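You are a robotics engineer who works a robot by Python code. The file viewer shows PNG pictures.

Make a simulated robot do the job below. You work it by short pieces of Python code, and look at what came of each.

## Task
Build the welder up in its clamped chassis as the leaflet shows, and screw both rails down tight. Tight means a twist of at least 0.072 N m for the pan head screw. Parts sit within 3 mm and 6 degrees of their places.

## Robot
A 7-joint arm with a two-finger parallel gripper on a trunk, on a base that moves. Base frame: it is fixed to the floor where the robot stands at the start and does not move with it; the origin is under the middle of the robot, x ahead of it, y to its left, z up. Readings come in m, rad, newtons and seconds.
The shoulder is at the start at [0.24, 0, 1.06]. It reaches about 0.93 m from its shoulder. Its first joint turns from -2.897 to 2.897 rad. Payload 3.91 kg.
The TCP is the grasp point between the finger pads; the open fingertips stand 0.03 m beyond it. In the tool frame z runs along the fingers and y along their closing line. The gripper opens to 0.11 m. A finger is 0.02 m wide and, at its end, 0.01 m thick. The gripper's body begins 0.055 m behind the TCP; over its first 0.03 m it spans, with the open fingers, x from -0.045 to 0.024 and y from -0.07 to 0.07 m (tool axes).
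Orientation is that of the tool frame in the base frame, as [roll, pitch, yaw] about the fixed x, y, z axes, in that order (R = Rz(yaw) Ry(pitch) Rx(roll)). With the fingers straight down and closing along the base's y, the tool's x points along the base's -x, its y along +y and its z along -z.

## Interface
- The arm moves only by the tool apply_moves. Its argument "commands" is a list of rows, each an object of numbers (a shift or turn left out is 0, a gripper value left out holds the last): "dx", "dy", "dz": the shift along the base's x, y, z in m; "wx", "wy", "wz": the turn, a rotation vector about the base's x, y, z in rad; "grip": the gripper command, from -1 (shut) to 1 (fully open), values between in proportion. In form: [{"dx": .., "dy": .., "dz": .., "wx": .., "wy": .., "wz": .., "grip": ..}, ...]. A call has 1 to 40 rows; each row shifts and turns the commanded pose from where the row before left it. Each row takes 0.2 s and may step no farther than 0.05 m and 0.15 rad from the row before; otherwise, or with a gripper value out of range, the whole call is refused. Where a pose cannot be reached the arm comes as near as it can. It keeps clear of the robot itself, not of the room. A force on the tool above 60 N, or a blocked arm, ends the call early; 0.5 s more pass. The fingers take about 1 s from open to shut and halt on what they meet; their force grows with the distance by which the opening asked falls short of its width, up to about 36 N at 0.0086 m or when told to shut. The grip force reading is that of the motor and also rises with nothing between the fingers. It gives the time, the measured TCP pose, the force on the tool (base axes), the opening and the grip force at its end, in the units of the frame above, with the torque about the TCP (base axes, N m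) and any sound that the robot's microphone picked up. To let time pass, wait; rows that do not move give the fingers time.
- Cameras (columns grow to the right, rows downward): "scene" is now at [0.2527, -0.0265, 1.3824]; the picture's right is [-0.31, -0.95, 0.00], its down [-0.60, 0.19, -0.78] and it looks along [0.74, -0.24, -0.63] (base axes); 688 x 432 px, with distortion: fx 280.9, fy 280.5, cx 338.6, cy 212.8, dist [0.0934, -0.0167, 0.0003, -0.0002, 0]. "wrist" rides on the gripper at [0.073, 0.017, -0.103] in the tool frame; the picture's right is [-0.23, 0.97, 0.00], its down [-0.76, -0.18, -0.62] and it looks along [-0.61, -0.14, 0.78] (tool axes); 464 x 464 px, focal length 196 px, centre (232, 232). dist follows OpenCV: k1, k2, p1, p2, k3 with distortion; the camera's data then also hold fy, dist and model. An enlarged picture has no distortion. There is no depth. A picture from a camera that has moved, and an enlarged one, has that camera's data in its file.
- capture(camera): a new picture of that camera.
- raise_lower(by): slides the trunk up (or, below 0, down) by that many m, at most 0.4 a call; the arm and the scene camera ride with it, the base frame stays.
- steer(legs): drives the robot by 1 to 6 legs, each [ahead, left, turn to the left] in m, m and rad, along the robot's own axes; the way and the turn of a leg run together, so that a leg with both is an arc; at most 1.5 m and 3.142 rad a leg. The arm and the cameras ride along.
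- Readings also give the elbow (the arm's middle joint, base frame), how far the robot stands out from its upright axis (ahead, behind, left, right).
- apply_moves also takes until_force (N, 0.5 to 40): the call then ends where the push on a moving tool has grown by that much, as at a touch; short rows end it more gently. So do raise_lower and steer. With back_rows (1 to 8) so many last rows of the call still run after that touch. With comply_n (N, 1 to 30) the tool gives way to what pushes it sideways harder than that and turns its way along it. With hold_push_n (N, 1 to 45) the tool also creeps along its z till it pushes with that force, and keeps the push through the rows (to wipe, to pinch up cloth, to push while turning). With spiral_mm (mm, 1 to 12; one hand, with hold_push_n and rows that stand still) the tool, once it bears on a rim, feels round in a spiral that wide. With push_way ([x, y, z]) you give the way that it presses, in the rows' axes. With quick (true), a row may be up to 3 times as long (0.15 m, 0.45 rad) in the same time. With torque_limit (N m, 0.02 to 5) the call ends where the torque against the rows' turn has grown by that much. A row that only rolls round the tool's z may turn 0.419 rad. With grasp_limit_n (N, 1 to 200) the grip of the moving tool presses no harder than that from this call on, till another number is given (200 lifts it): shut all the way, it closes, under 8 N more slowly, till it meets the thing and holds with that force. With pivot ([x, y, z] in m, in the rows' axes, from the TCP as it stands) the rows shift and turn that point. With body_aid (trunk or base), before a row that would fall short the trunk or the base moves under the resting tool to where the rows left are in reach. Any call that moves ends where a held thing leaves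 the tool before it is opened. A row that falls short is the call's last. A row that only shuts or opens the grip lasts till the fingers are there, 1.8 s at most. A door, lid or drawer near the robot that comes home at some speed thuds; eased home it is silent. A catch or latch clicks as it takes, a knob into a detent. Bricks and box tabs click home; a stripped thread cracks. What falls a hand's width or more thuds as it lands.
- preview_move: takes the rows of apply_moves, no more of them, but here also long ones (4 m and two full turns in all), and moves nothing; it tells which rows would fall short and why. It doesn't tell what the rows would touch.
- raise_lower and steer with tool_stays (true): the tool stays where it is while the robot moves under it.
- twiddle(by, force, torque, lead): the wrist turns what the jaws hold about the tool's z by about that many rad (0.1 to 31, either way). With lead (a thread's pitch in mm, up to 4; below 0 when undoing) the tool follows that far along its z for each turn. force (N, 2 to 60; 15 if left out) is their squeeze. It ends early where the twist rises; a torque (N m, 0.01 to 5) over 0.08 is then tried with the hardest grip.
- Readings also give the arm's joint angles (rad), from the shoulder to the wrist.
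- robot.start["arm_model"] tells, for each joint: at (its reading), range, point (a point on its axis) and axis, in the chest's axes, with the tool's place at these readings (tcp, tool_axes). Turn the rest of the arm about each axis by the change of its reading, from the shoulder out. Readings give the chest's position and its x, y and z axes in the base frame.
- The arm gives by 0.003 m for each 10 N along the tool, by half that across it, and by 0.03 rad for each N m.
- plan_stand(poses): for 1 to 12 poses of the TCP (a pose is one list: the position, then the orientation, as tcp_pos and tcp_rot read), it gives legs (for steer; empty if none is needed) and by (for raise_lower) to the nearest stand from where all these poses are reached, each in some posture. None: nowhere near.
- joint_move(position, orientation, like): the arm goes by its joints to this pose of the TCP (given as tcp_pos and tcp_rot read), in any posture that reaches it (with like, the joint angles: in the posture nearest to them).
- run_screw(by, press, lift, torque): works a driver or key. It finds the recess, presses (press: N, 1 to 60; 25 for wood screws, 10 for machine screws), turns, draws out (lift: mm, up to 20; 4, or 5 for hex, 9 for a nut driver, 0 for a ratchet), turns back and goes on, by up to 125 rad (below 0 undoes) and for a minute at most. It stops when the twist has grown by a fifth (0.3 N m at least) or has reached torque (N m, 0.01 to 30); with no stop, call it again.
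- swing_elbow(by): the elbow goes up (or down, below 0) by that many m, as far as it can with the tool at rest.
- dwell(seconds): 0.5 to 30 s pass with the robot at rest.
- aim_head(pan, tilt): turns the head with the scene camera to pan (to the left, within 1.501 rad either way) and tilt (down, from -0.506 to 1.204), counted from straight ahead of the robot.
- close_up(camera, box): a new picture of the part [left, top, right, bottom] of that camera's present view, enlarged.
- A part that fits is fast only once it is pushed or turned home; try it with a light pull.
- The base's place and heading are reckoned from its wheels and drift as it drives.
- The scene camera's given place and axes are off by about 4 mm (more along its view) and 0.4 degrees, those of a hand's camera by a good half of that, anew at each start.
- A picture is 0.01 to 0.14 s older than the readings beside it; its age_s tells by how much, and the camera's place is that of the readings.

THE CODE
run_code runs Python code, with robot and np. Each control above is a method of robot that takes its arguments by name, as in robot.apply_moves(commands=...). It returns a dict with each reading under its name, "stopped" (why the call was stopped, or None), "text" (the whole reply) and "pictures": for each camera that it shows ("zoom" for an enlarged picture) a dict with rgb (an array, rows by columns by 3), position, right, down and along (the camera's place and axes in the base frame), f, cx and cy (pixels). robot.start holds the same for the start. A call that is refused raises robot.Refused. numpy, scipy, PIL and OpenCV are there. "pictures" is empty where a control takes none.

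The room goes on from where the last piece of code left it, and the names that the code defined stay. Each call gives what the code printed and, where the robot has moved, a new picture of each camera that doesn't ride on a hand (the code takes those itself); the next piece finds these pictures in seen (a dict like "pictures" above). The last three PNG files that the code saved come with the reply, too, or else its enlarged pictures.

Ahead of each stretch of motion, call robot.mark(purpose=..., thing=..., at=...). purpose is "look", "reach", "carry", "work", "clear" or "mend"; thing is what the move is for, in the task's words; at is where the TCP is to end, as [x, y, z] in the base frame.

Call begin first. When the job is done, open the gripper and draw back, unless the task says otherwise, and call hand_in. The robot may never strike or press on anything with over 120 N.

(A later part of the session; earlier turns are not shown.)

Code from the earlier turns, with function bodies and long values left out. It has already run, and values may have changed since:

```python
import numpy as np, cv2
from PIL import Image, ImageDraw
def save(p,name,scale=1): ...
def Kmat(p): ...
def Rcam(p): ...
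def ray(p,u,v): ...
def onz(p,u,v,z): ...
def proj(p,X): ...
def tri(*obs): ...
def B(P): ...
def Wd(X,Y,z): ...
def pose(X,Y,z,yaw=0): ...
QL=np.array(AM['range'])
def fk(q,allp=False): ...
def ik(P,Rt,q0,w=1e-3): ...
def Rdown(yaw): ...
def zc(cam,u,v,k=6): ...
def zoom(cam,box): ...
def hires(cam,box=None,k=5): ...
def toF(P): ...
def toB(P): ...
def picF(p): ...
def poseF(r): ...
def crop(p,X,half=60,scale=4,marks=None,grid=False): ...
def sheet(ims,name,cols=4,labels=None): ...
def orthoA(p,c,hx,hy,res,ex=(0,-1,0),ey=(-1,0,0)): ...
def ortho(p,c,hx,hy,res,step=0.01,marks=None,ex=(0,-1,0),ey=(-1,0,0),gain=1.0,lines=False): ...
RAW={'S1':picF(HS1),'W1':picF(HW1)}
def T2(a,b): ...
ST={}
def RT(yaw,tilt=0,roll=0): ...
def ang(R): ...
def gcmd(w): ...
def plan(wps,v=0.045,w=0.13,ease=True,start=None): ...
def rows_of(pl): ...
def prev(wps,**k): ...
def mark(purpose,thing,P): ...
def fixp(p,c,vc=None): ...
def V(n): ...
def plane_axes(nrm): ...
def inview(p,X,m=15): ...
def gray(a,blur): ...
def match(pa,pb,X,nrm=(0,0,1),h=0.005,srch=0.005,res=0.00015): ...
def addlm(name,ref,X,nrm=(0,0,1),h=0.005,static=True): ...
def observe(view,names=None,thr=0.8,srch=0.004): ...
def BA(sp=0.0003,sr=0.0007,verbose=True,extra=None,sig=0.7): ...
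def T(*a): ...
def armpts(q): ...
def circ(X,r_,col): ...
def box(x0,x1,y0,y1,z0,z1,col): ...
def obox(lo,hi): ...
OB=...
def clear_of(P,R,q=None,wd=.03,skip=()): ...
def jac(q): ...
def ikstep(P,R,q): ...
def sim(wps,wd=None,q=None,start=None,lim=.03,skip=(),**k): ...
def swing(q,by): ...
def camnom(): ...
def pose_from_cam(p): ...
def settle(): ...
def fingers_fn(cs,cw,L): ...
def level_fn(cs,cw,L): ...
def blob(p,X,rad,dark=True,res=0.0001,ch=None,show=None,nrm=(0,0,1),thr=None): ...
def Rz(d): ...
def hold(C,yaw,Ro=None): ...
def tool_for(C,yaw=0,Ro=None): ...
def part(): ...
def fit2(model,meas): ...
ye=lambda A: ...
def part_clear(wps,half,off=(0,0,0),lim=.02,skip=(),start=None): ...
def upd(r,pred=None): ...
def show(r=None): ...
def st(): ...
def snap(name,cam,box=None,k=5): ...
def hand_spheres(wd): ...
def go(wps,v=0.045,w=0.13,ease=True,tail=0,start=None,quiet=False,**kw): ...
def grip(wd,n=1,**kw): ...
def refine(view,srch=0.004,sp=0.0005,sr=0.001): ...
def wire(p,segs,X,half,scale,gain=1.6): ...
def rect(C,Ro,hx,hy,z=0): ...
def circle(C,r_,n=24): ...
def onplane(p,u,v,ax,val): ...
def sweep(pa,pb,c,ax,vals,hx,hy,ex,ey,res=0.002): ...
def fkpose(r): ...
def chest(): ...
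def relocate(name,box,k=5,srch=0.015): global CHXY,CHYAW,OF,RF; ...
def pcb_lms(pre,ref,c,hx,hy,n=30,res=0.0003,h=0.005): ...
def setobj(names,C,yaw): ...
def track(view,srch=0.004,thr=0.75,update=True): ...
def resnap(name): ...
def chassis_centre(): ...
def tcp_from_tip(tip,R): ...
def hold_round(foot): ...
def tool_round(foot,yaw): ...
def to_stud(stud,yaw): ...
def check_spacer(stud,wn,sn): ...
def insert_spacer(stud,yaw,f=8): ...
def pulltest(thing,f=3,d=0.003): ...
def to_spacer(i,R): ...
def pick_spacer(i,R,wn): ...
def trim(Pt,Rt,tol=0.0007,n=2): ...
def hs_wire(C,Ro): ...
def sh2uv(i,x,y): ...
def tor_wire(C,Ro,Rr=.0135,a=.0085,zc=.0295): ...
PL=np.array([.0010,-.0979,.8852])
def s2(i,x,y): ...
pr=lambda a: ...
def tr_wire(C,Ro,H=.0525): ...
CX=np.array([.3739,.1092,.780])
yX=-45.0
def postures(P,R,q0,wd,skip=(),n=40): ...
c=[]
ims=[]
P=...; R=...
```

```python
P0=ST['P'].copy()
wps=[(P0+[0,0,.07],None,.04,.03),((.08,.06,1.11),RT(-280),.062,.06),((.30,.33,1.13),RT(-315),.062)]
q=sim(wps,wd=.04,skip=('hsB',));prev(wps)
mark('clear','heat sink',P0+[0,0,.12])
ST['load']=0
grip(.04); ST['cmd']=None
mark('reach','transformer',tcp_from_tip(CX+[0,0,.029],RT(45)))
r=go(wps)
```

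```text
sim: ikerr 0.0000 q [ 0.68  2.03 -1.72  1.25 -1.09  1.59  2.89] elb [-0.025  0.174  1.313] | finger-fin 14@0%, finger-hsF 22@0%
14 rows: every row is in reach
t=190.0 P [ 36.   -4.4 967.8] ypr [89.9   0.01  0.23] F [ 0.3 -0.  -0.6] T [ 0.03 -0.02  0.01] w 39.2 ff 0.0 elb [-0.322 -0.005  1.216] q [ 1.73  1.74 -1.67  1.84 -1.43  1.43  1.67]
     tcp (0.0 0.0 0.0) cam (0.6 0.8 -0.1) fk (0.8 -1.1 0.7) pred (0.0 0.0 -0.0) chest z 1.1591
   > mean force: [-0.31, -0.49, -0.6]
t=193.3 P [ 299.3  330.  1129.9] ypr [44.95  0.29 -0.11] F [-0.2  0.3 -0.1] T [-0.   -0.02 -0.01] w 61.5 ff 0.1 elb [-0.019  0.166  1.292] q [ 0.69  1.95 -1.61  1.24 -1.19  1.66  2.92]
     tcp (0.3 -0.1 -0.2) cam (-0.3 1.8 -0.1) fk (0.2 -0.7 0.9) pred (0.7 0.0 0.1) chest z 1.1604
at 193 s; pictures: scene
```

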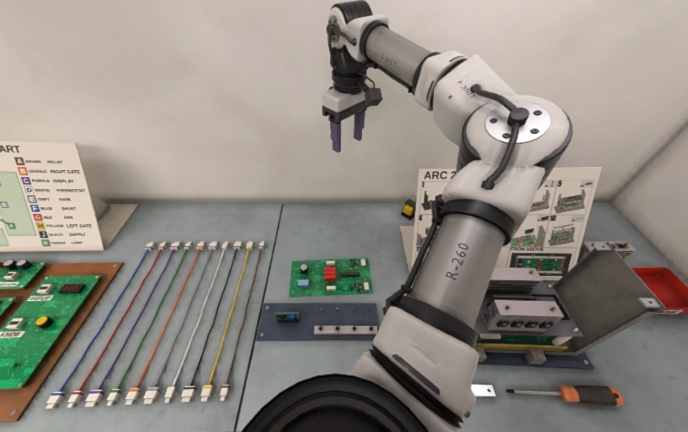

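```python
snap('W36','wrist')
mark('reach','transformer',tcp_from_tip(CX+[0,0,.029],RT(45)))
r=robot.steer(legs=[[0.025,-0.22,0]]); ST['r']=r; print(r['stopped'], r['text'].split('\n')[-3:])
relocate('S42',[180,150,600,400])
im=Image.fromarray(RAW['S42']['rgb']);im.thumbnail((1900,1900));im.save('a.png')
```

```text
None ['chest position: [0.5097, -0.2024, 1.1601]', 'chest axes: [[0.9566, -0.2913, 0.0002], [0.2913, 0.9566, -0.0005], [0.0, 0.0006, 1.0]]', 'head pan, tilt: [0.0, 0.801]']
relocate 70 shift [ 0.91 -3.13 -0.11] yaw -0.024 med res 0.04
relocate 70 shift [ 0.   -0.01 -0.12] yaw 0.001 med res 0.04
chest [-0.3742  0.1345] [-0.3741  0.1347  1.1601] yaw 0.25
t=195.7 P [ 325.6  115.7 1129.8] ypr [45.16  0.2  -0.16] F [0.1 0.3 0.5] T [ 0.03 -0.    0.01] w 61.5 ff 0.0 elb [ 0.007 -0.051  1.291] q [ 0.69  1.95 -1.61  1.24 -1.19  1.66  2.92]
     tcp (-0.3 0.0 0.0) cam (1.5 0.8 0.4) fk (0.6 -1.1 0.6) pred - chest z 1.1601
at 196 s; pictures: scene, a.png
```

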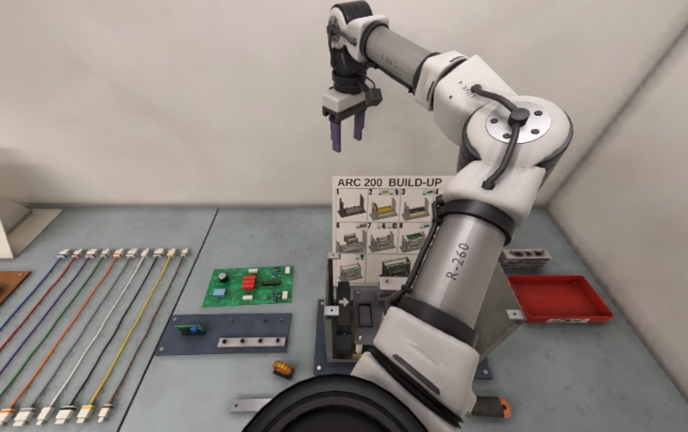

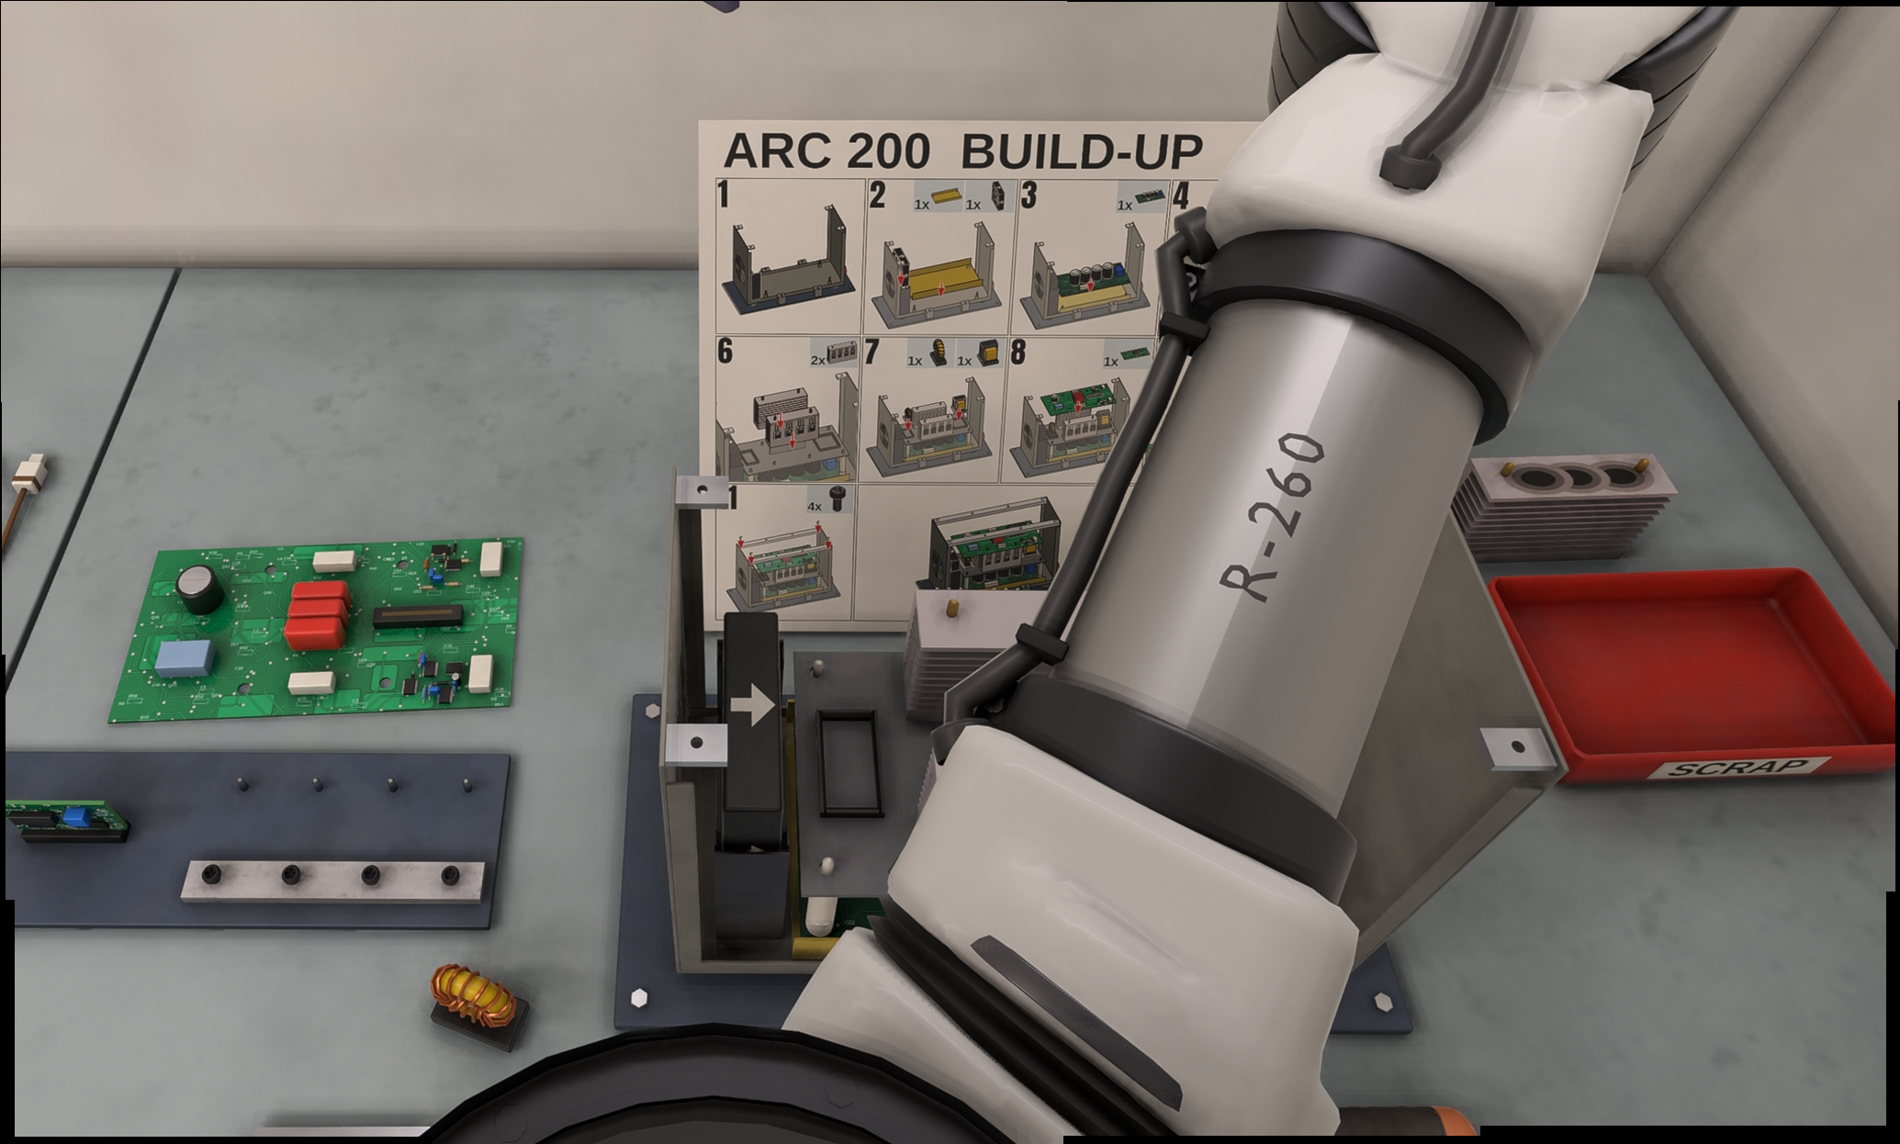

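```python
Rg=RT(45,-1);Pg=tcp_from_tip(CX+[0,0,.029],Rg);Ph=Pg+[-.002,0,.055]
wps=[((.368,.11,1.06),Rg,None,.04),(Ph,Rg)]
for by in(0,.02,.04,.06):
    q=swing(ST['r']['joint angles'],by) if by else ST['r']['joint angles']
    print(by,np.round(q,2));q=sim(wps,q=q,lim=.045);q=sim([(Pg,Rg)],q=q,start=(Ph,Rg),lim=.03)
prev(wps+[(Pg,Rg)])
p=V('W36');im=Image.fromarray(p['rgb']);im.thumbnail((1200,1200));im.save('a.png')
```

```text
0 [ 0.69  1.95 -1.61  1.24 -1.19  1.66  2.92]
sim: ikerr 0.0000 q [ 0.59  1.62 -1.83  1.13 -1.41  1.34  2.87] elb [ 0.044 -0.037  1.168] | camera-leaflet -5@84%, body-wallBack 11@100%, wrist-wallBack 20@100%, box-wallBack 24@100%, body-leaflet 29@76%, forearm-wallBack 30@100%, finger-wallBack 31@100%, flange-wallBack 33@100%, finger-leaflet 42@23%
sim: ikerr 0.0000 q [ 0.56  1.54 -1.87  1.07 -1.45  1.28  2.85] elb [ 0.048 -0.028  1.138] | forearm-leaflet -1@100%, camera-leaflet 9@0%, body-wallBack 9@100%, wrist-wallBack 18@100%, box-wallBack 22@100%, forearm-wallBack 28@100%, finger-bench 29@100%, finger-wallBack 29@100%
0.02 [ 0.68  2.03 -1.72  1.24 -1.09  1.59  2.89]
sim: ikerr 0.0000 q [ 0.57  1.68 -1.93  1.13 -1.3   1.28  2.85] elb [ 0.046 -0.031  1.187] | camera-leaflet -5@84%, body-wallBack 11@100%, wrist-wallBack 20@100%, box-wallBack 24@100%, body-leaflet 29@76%, forearm-wallBack 30@100%, finger-wallBack 31@100%, flange-wallBack 33@100%, finger-leaflet 42@23%
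sim: ikerr 0.0000 q [ 0.54  1.6  -1.97  1.07 -1.34  1.22  2.84] elb [ 0.052 -0.022  1.155] | forearm-leaflet 5@100%, camera-leaflet 9@0%, body-wallBack 9@100%, wrist-wallBack 18@100%, box-wallBack 22@100%, forearm-wallBack 28@100%, finger-bench 29@100%, finger-wallBack 29@100%
0.04 [ 0.66  2.1  -1.83  1.24 -0.99  1.53  2.85]
sim: ikerr 0.0000 q [ 0.55  1.74 -2.04  1.13 -1.2   1.22  2.83] elb [ 0.048 -0.023  1.204] | camera-leaflet -5@84%, body-wallBack 11@100%, wrist-wallBack 20@100%, box-wallBack 24@100%, body-leaflet 29@76%, forearm-wallBack 30@100%, finger-wallBack 31@100%, flange-wallBack 33@100%, finger-leaflet 42@23%
sim: ikerr 0.0000 q [ 0.52  1.65 -2.07  1.07 -1.23  1.16  2.82] elb [ 0.055 -0.015  1.171] | camera-leaflet 9@0%, body-wallBack 9@100%, forearm-leaflet 11@100%, wrist-wallBack 18@100%, box-wallBack 22@100%, forearm-wallBack 28@100%, finger-bench 29@100%, finger-wallBack 29@100%
0.06 [ 0.64  2.16 -1.93  1.24 -0.9   1.47  2.81]
sim: ikerr 0.0000 q [ 0.52  1.79 -2.13  1.13 -1.1   1.17  2.81] elb [ 0.05  -0.014  1.22 ] | camera-leaflet -5@84%, body-wallBack 11@100%, wrist-wallBack 20@100%, box-wallBack 24@100%, body-leaflet 29@76%, forearm-wallBack 30@100%, finger-wallBack 31@100%, flange-wallBack 33@100%, finger-leaflet 42@23%
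sim: ikerr 0.0000 q [ 0.49  1.7  -2.17  1.07 -1.13  1.11  2.8 ] elb [ 0.058 -0.007  1.185] | camera-leaflet 9@0%, body-wallBack 9@100%, forearm-leaflet 16@100%, wrist-wallBack 18@100%, box-wallBack 22@100%, forearm-wallBack 28@100%, finger-bench 29@100%, finger-wallBack 29@100%
9 rows: every row is in reach
at 196 s; pictures: scene, a.png
```

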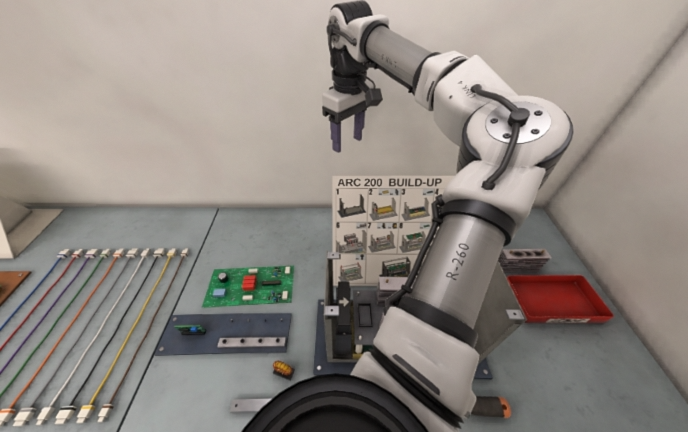

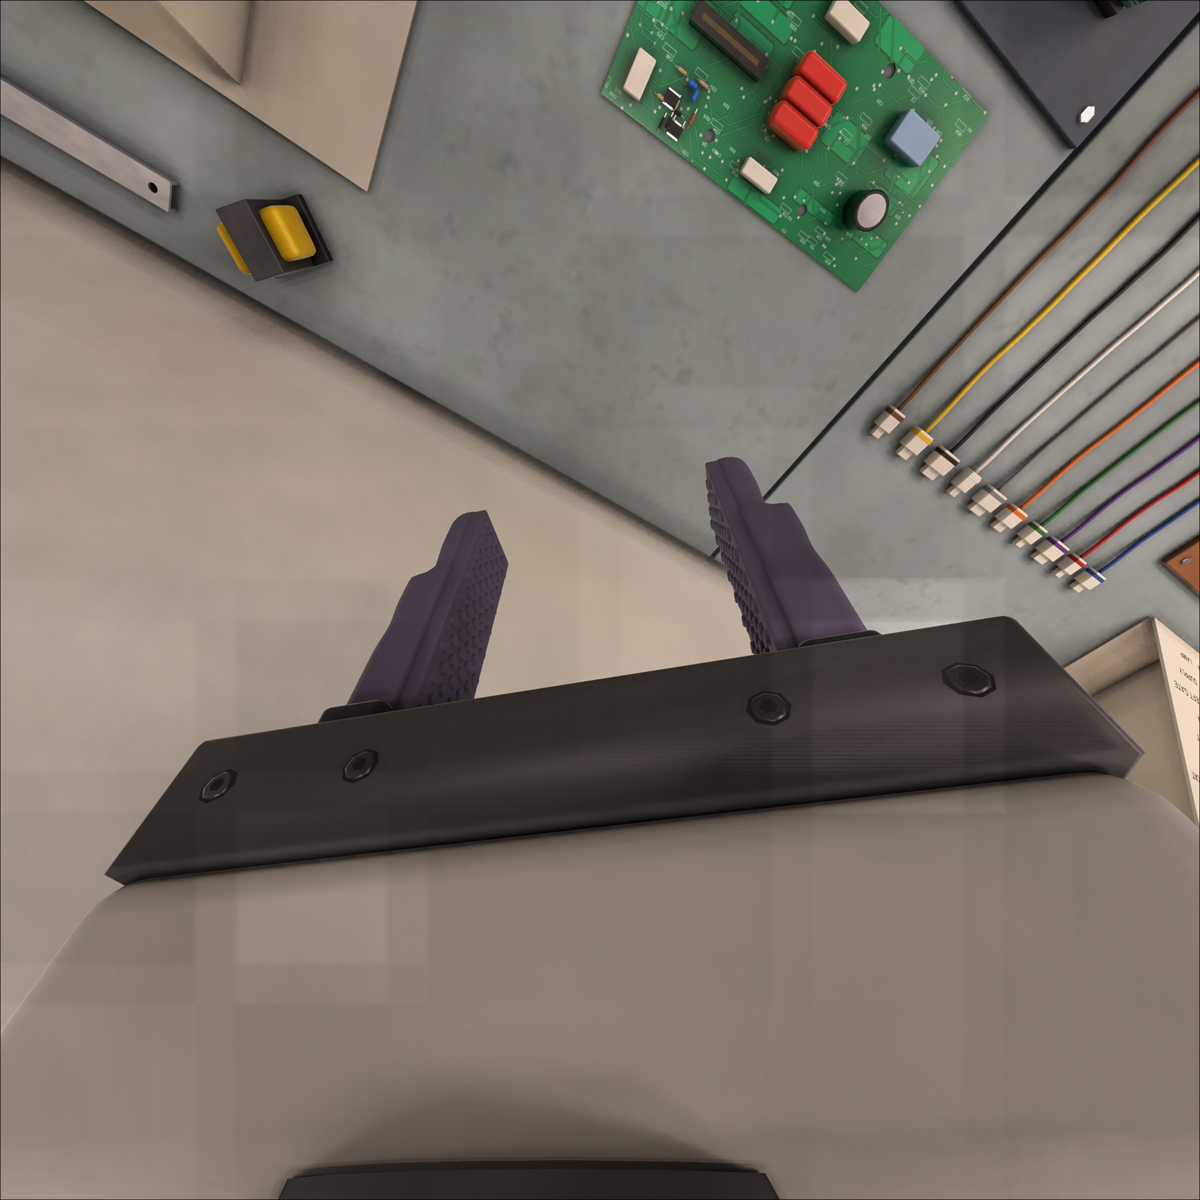

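```python
Rg=RT(45,-1);Pg=tcp_from_tip(CX+[0,0,.030],Rg);Ph=Pg+[-.002,0,.033];Rh=RT(47,-1)
wps=[((.356,.112,1.07),RT(80),None,.03),((.360,.11,.925),RT(80),None,.015),((.366,.11,.89),RT(62,-.5),None,.01),(Ph,Rh)]
for by in(0,.06):
    q=swing(ST['r']['joint angles'],by) if by else ST['r']['joint angles']
    print(by,np.round(q,2));q=sim(wps,q=q,lim=.035)
    for b2 in(0,.03,.05):
        q2=swing(q,b2) if b2 else q;sim([(Pg,Rg)],q=q2,start=(Ph,Rh),lim=.025)
# the wall's place from W36
p=V('W36');s=p['rgb'].shape[1]/1200
for x,y in[(100,211),(300,327),(600,493)]: print(np.round(onz(p,x*s,y*s,.78)*1e3,1))
ortho(p,(.42,.12,.78),.15,.05,.00025,gain=1.5).save('a.png')
```

```text
0 [ 0.69  1.95 -1.61  1.24 -1.19  1.66  2.92]
sim: ikerr 0.0000 q [ 0.59  1.57 -1.82  1.11 -1.45  1.34  2.83] elb [ 0.045 -0.036  1.152] | body-wallBack 10@90%, body-leaflet 11@54%, camera-leaflet 18@77%, wrist-wallBack 20@100%, box-wallBack 25@100%, forearm-leaflet 26@100%, finger-leaflet 29@40%, forearm-wallBack 30@100%, finger-wallBack 31@95%, flange-wallBack 33@100%
sim: ikerr 0.0000 q [ 0.57  1.52 -1.84  1.07 -1.48  1.3   2.85] elb [ 0.047 -0.029  1.134] | forearm-leaflet -2@100%, body-wallBack 9@100%, wrist-wallBack 18@100%, camera-leaflet 21@0%, box-wallBack 22@100%
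sim: ikerr 0.0000 q [ 0.53  1.62 -2.01  1.07 -1.3   1.2   2.83] elb [ 0.053 -0.02   1.163] | forearm-leaflet 8@100%, body-wallBack 9@100%, wrist-wallBack 18@100%, camera-leaflet 21@0%, box-wallBack 22@100%
sim: ikerr 0.0000 q [ 0.5   1.68 -2.14  1.07 -1.16  1.13  2.8 ] elb [ 0.057 -0.01   1.181] | body-wallBack 9@100%, forearm-leaflet 15@100%, wrist-wallBack 18@100%, camera-leaflet 21@0%, box-wallBack 22@100%
0.06 [ 0.64  2.16 -1.93  1.24 -0.9   1.47  2.81]
sim: ikerr 0.0000 q [ 0.52  1.74 -2.12  1.11 -1.13  1.16  2.78] elb [ 0.052 -0.015  1.204] | body-wallBack 10@90%, body-leaflet 11@54%, camera-leaflet 18@77%, wrist-wallBack 20@100%, box-wallBack 25@100%, finger-leaflet 29@40%, forearm-wallBack 30@100%, finger-wallBack 31@95%, flange-wallBack 33@100%
sim: ikerr 0.0000 q [ 0.5   1.69 -2.15  1.07 -1.15  1.12  2.8 ] elb [ 0.057 -0.009  1.183] | body-wallBack 9@100%, forearm-leaflet 15@100%, wrist-wallBack 18@100%, camera-leaflet 21@0%, box-wallBack 22@100%
sim: ikerr 0.0000 q [ 0.41  1.79 -2.38  1.07 -0.9   1.01  2.73] elb [0.063 0.015 1.212] | body-wallBack 9@100%, wrist-wallBack 18@100%, camera-leaflet 21@0%, forearm-leaflet 22@100%, box-wallBack 22@100%
sim: ikerr 0.0000 q [ 0.34  1.84 -2.56  1.07 -0.7   0.95  2.65] elb [0.067 0.037 1.229] | body-wallBack 9@100%, wrist-wallBack 18@100%, camera-leaflet 21@0%, box-wallBack 22@100%
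[429.8  -8.1 780. ]
[431.3 128.6 780. ]
[427.3 407.9 780. ]
at 196 s; pictures: a.png
```

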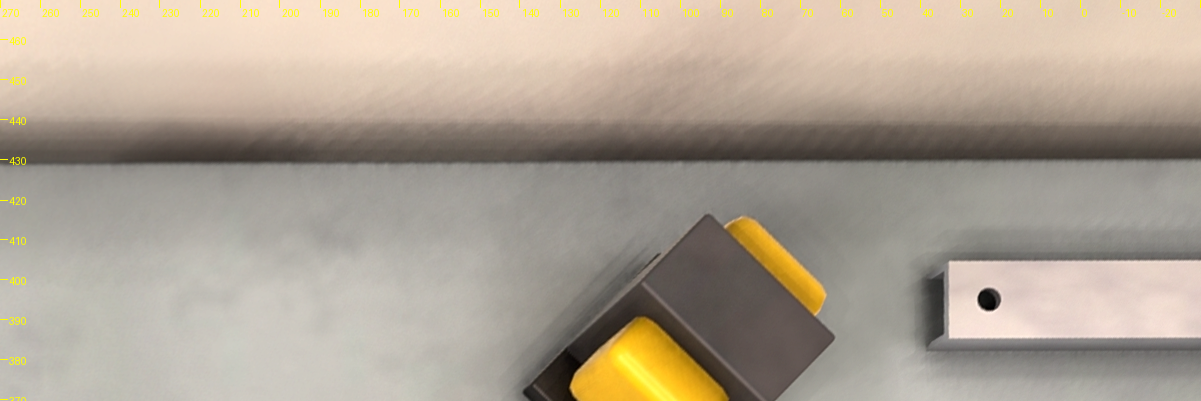

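```python
wps=[((.360,.112,1.07),RT(86),None,.03),((.360,.11,.925),RT(84),None,.015),((.365,.11,.895),RT(66,-.5))]
q=sim(wps,lim=.03)
r=go(wps,v=0.022,w=0.11)
print({k:round(v*1e3) for k,v in clear_of(ST['P'],ST['R'],r['joint angles'],.062).items() if v<.05})
r=upd(robot.swing_elbow(by=0.08),(ST['P'].copy(),ST['R'].copy()));show(r)
snap('W37','wrist'); p=V('W37')
wire(p,tr_wire(CX,Rz(yX)),CX+[0,0,.025],700,1,1.7).save('a.png')
sim([(Ph,Rh),(Pg,Rg)],lim=.03)
```

```text
sim: ikerr 0.0000 q [ 0.61  1.6  -1.79  1.15 -1.45  1.38  2.52] elb [ 0.041 -0.042  1.163] | body-wallBack 10@100%, body-leaflet 13@75%, camera-leaflet 21@95%, wrist-wallBack 25@100%
t=199.7 P [364.3 109.8 895.9] ypr [65.86 -0.42  0.02] F [ 0.5 -0.5 -1.1] T [ 0.   -0.04 -0.02] w 61.5 ff 0.1 elb [ 0.041 -0.042  1.167] q [ 0.61  1.61 -1.8   1.16 -1.44  1.37  2.52]
     tcp (0.0 -1.7 0.2) cam (-0.2 0.0 0.2) fk (0.6 -0.9 0.4) pred (0.7 0.2 -0.9) chest z 1.1609
{('body', 'wallBack'): 11, ('box', 'wallBack'): 39, ('flange', 'wallBack'): 39, ('finger', 'wallBack'): 32, ('wrist', 'wallBack'): 25, ('forearm', 'wallBack'): 35, ('camera', 'leaflet'): 20, ('body', 'leaflet'): 39, ('flange', 'leaflet'): 45, ('forearm', 'leaflet'): 45}
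t=200.9 P [364.3 109.5 895.8] ypr [65.93 -0.46  0.02] F [ 0.   0.3 -0.3] T [-0.    0.01  0.02] w 61.5 ff 0.2 elb [ 0.05  -0.003  1.243] q [ 0.48  1.86 -2.26  1.16 -0.96  1.1   2.41]
     tcp (0.0 -1.2 0.1) cam (-0.2 0.6 -0.0) fk (0.7 -1.2 -0.1) pred (-0.0 0.3 0.0) chest z 1.1607
sim: ikerr 0.0000 q [ 0.43  1.77 -2.34  1.07 -0.94  1.03  2.74] elb [0.063 0.011 1.208] | body-wallBack 9@100%, wrist-wallBack 18@100%, camera-leaflet 19@33%, forearm-leaflet 21@100%, box-wallBack 22@100%, forearm-wallBack 28@100%, finger-wallBack 29@100%, finger-bench 30@100%
at 201 s; pictures: scene, a.png
```

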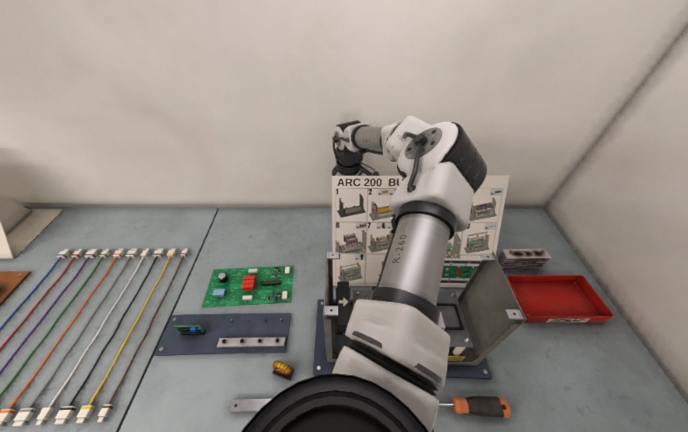

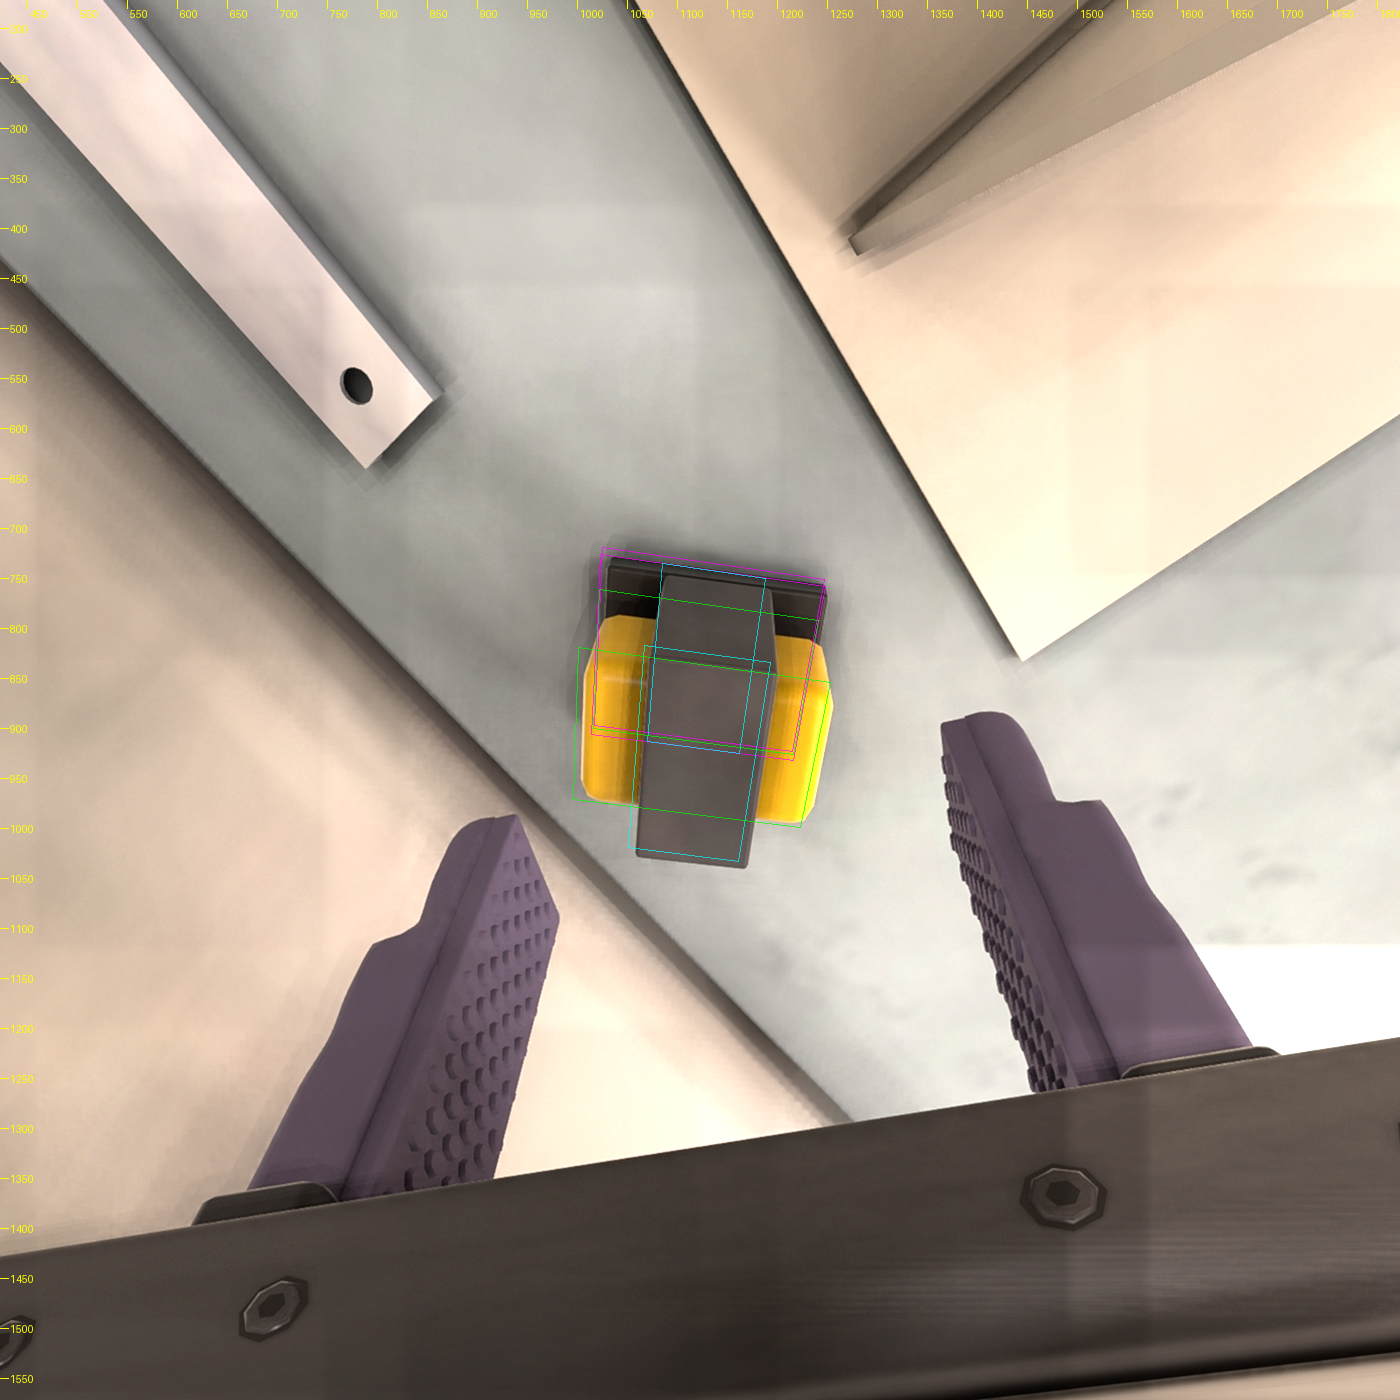

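```python
uv=proj(p,CX+[0,0,.025]);u0,v0=int(round(uv[0]))-700,int(round(uv[1]))-700
K=np.array([onz(p,u0+x-.5,v0+y-.5,.8325) for x,y in[(653,657),(777,672),(748,868),(636,856)]]);print(np.round(K*1e3,1),K.mean(0))
d=(K[1]-K[0]+K[2]-K[3]);e=(K[3]-K[0]+K[2]-K[1]);print(np.degrees(np.arctan2(d[1],d[0])),np.degrees(np.arctan2(e[1],e[0])))
CX[:2]=K.mean(0)[:2]
Rg=RT(45,-1);Pg=tcp_from_tip(CX+[0,0,.030],Rg);Ph=Pg+[-.001,0,.026];Rh=RT(45,-1)
r=go([(Ph+[-.001,0,.01],RT(47,-1),None,.01),(Ph,Rh)],v=0.012,w=0.1)
print({k:round(v*1e3) for k,v in clear_of(ST['P'],ST['R'],r['joint angles'],.062).items() if v<.05})
sim([(Pg,Rg)],lim=.03)
snap('W38','wrist'); p=V('W38')
wire(p,tr_wire(CX,Rz(yX)),CX+[0,0,.025],600,1,1.7).save('a.png')
```

```text
[[367.6  90.  832.5]
 [352.4 104.8 832.5]
 [379.8 133.1 832.5]
 [395.5 117.9 832.5]] [0.3738 0.1114 0.8325]
135.86378156707104 45.47280260553739
t=202.5 P [372.9 111.5 865.1] ypr [45.07 -1.06 -0.06] F [-1.  -0.   0.1] T [-0.    0.04 -0.05] w 61.5 ff 0.0 elb [0.057 0.004 1.217] q [ 0.46  1.79 -2.27  1.09 -0.99  1.08  2.77]
     tcp (0.2 -0.1 -0.1) cam (0.6 0.6 -1.6) fk (0.4 -0.9 0.4) pred (-0.4 -0.5 0.9) chest z 1.1616
{('body', 'wallBack'): 10, ('box', 'wallBack'): 23, ('flange', 'wallBack'): 32, ('finger', 'wallBack'): 30, ('wrist', 'wallBack'): 19, ('forearm', 'wallBack'): 28, ('camera', 'leaflet'): 24, ('wrist', 'leaflet'): 42, ('forearm', 'leaflet'): 35}
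sim: ikerr 0.0000 q [ 0.44  1.75 -2.29  1.07 -1.    1.05  2.77] elb [0.062 0.005 1.202] | body-wallBack 9@100%, wrist-wallBack 18@100%, forearm-leaflet 20@100%, box-wallBack 22@100%, camera-leaflet 24@0%, forearm-wallBack 28@100%, finger-wallBack 30@100%, finger-bench 30@100%
at 202 s; pictures: scene, a.png
```

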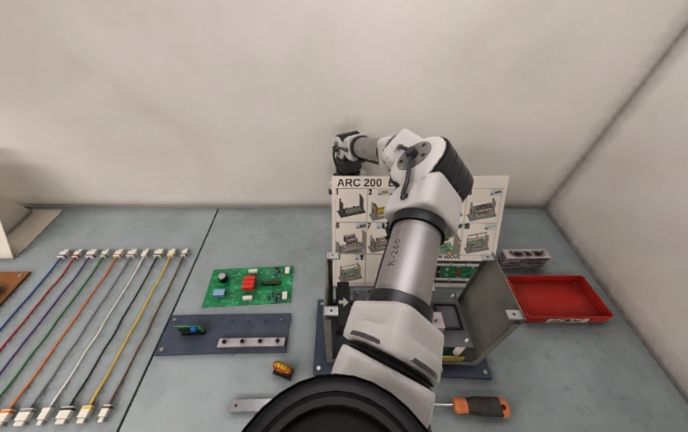

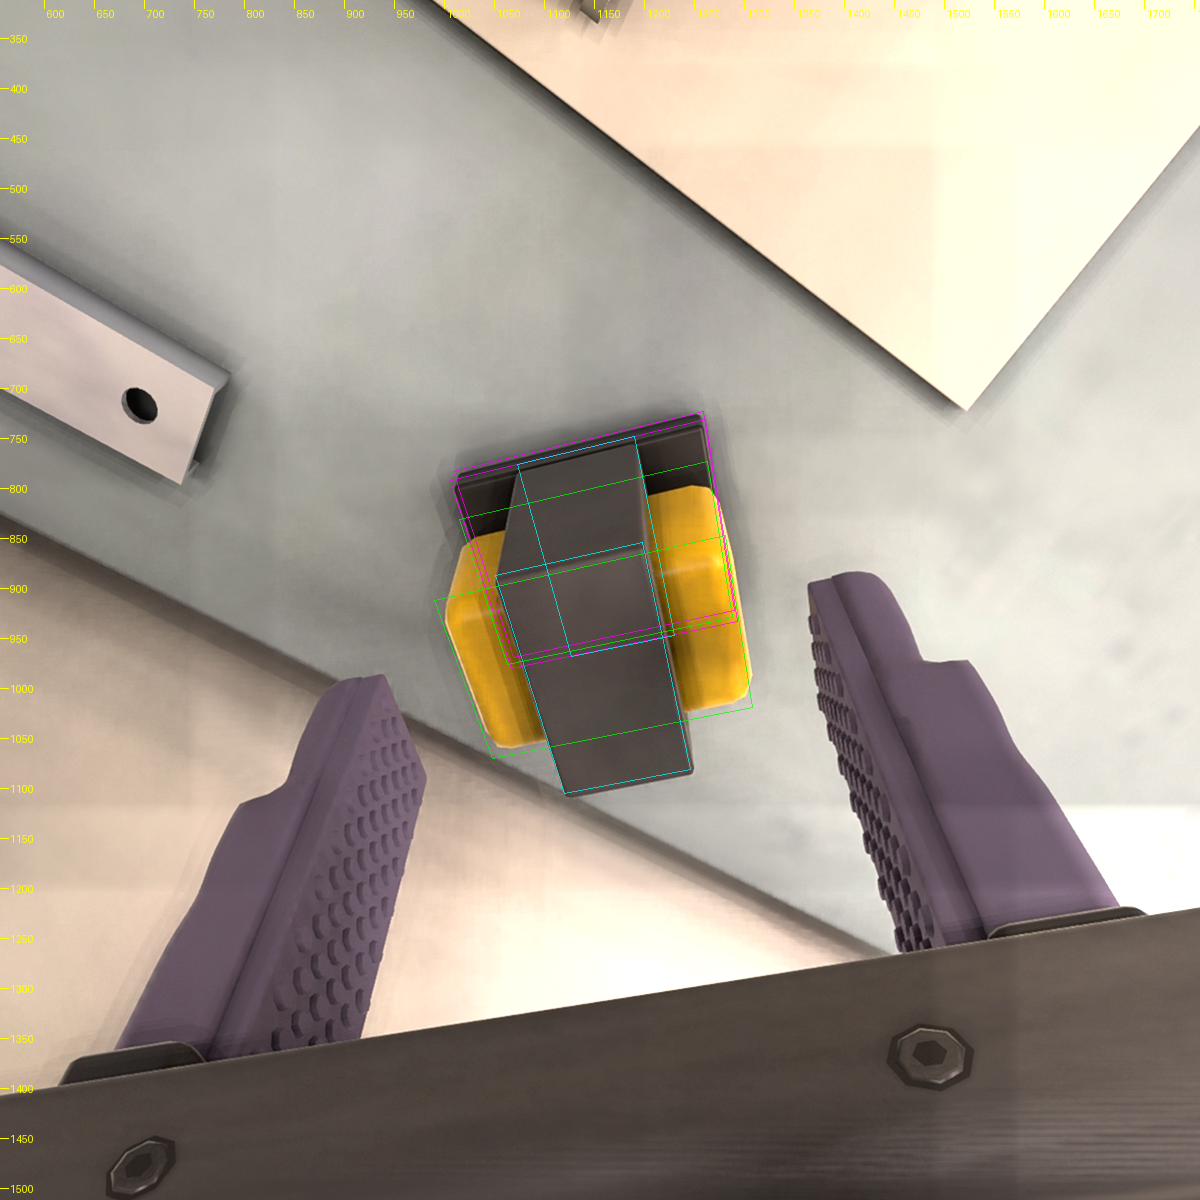

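```python
Rg=RT(45.4,-1);Pg=tcp_from_tip(CX+[0.0003,0.0003,.028],Rg)
r=go([(Pg,Rg)],v=0.01)
r=grip(0)
print({k:round(v*1e3) for k,v in clear_of(ST['P'],ST['R'],r['joint angles'],.045).items() if v<.03})
snap('W39','wrist'); p=V('W39')
wire(p,tr_wire(CX,Rz(yX)),CX+[0,0,.025],450,2,1.7).save('a.png')
```

```text
t=203.7 P [373.5 110.8 838.7] ypr [45.2  -1.07  0.02] F [ 0.3  1.  -0.9] T [-0.04  0.01 -0.01] w 61.5 ff 0.0 elb [0.061 0.005 1.2  ] q [ 0.44  1.74 -2.29  1.06 -1.    1.05  2.76]
     tcp (-0.7 -1.8 1.1) cam (0.1 0.9 -0.4) fk (0.5 -1.5 0.8) pred (0.2 0.6 -0.7) chest z 1.1616
t=205.0 P [373.5 110.3 838.6] ypr [45.19 -1.07  0.05] F [0.9 0.4 0.9] T [ 0.02 -0.    0.02] w 45.6 ff 35.8 elb [0.063 0.006 1.2  ] q [ 0.44  1.74 -2.29  1.06 -1.    1.05  2.76]
     tcp (-0.8 -1.3 1.2) cam (0.1 1.3 -0.3) fk (0.4 -1.7 0.4) pred (0.1 0.5 0.1) chest z 1.1616
   > mean force: [-0.06, 0.18, 0.08]
{('finger', 'bench'): 28, ('body', 'wallBack'): 9, ('box', 'wallBack'): 22, ('wrist', 'wallBack'): 18, ('forearm', 'wallBack'): 28, ('forearm', 'leaflet'): 19}
at 205 s; pictures: scene, a.png
```

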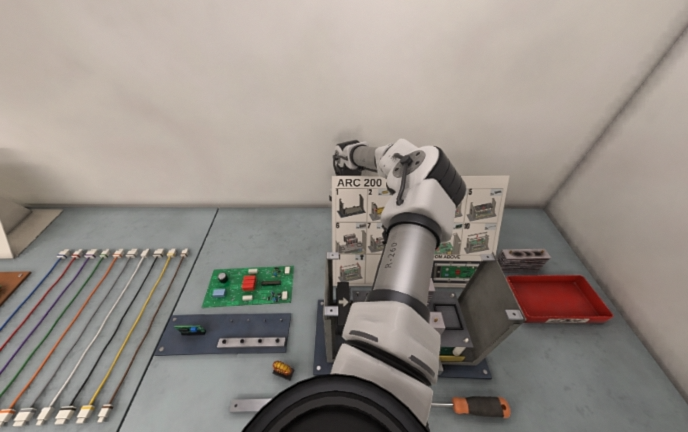

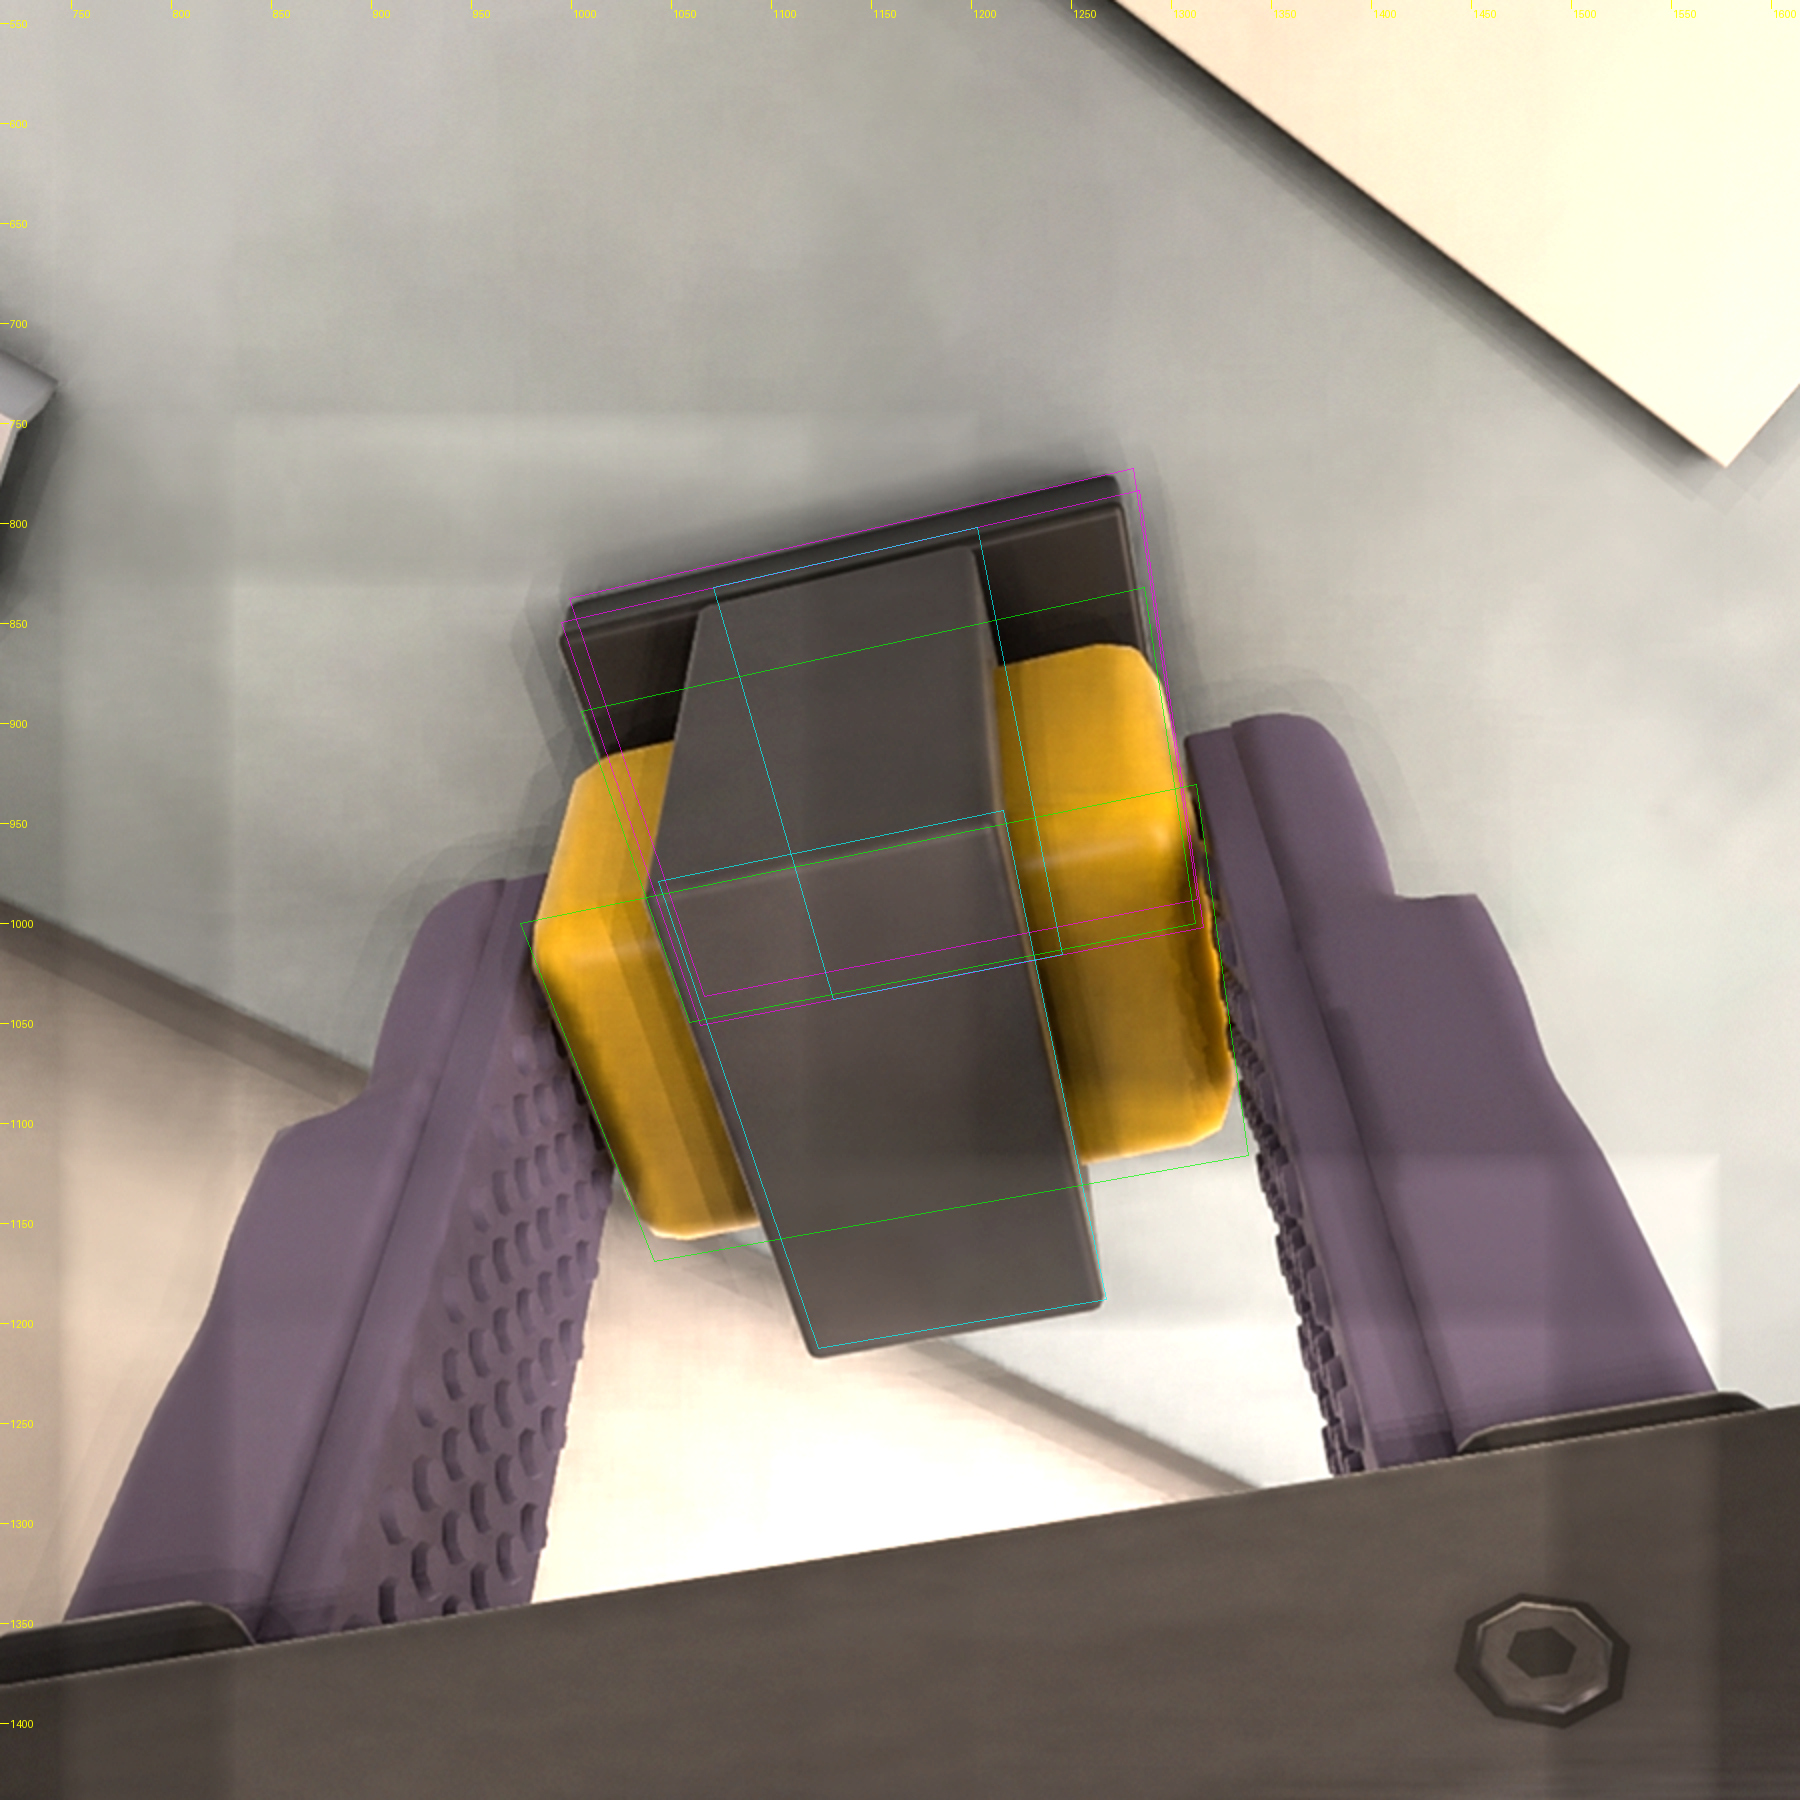

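```python
uv=proj(p,CX+[0,0,.025]);u0,v0=int(round(uv[0]))-450,int(round(uv[1]))-450
K=np.array([onz(p,u0+x/2-.5,v0+y/2-.5,.8325) for x,y in[(644,893),(999,821),(1106,1307),(812,1360)]]);print(np.round(K*1e3,1),K.mean(0))
B=np.array([onz(p,u0+x/2-.5,v0+y/2-.5,.780) for x,y in[(568,604),(1117,474)]]);print(B.mean(0)+.0198*np.array([.7071,.7071,0]))
d=(K[1]-K[0]+K[2]-K[3]);e=(K[3]-K[0]+K[2]-K[1]);print(np.degrees(np.arctan2(d[1],d[0])),np.degrees(np.arctan2(e[1],e[0])))
hold((*K.mean(0)[:2],.780),-44.8);st()
Ph,Rh=tool_for(PL+[0,0,.011],180);print(Ph,ang(Rh))
P0=ST['P'].copy()
wps=[(P0+[-.002,0,.025],RT(46,-1),None,.008),((.365,.11,.895),RT(66,-.5),None,.01),((.360,.11,.925),RT(84),None,.015),((.360,.11,1.07),RT(88),None,.02),((.345,.10,1.15),RT(110),None,.04)]
wps2=[((.17,0.0,1.16),RT(190),None,.05),((.01,-.085,1.11),RT(260),None,.04),((Ph[0],Ph[1]+.003,1.03),Rh,None,.03),(Ph,Rh)]
q=sim(wps+wps2,lim=.035);part_clear(wps+wps2,np.array([.0235,.02,.0265]),(0,0,.0265),lim=.04);prev(wps+wps2)
```

```text
[[368.6  89.5 832.5]
 [353.  105.2 832.5]
 [380.9 133.4 832.5]
 [396.7 118.1 832.5]] [0.3748 0.1115 0.8325]
[0.3746 0.1111 0.78  ]
135.34828622892508 45.41353120361897
     part [374.77 111.54 780.  ] rot [ -0.    0.  -44.8]
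[ 0.001  -0.0961  0.9548] [-90.011   -1.0685   0.0508]
sim: ikerr 0.0000 q [ 1.85  1.58 -1.58  2.31 -1.59  1.57 -1.1 ] elb [-0.336 -0.223  1.163] | body-wallBack 9@0%, body-leaflet 14@17%, body-tabBR 17@100%, body-tabFR 17@100%, box-wallR 18@100%, wrist-wallBack 18@0%, forearm-leaflet 18@0%, camera-leaflet 21@9%, box-wallBack 22@0%, box-tabBR 23@100%, finger-hsF 24@96%, finger-hsB 24@96%, box-tabFR 24@100%, finger-bench 28@0%, forearm-wallBack 28@0%, flange-wallBack 31@0%, body-flBR 31@100%, finger-deck 31@100%, body-flFR 32@100%, finger-tabBR 34@98%
part: bench 0.0@0%, deck 3.2@100%, hsF 13.6@91%, hsB 14.1@92%, stand 24.6@0%, fin 26.8@96%, tabBR 31.6@91%, tabFR 33.5@92%, wallBack 35.5@0%
37 rows: every row is in reach
at 205 s; pictures: scene
```

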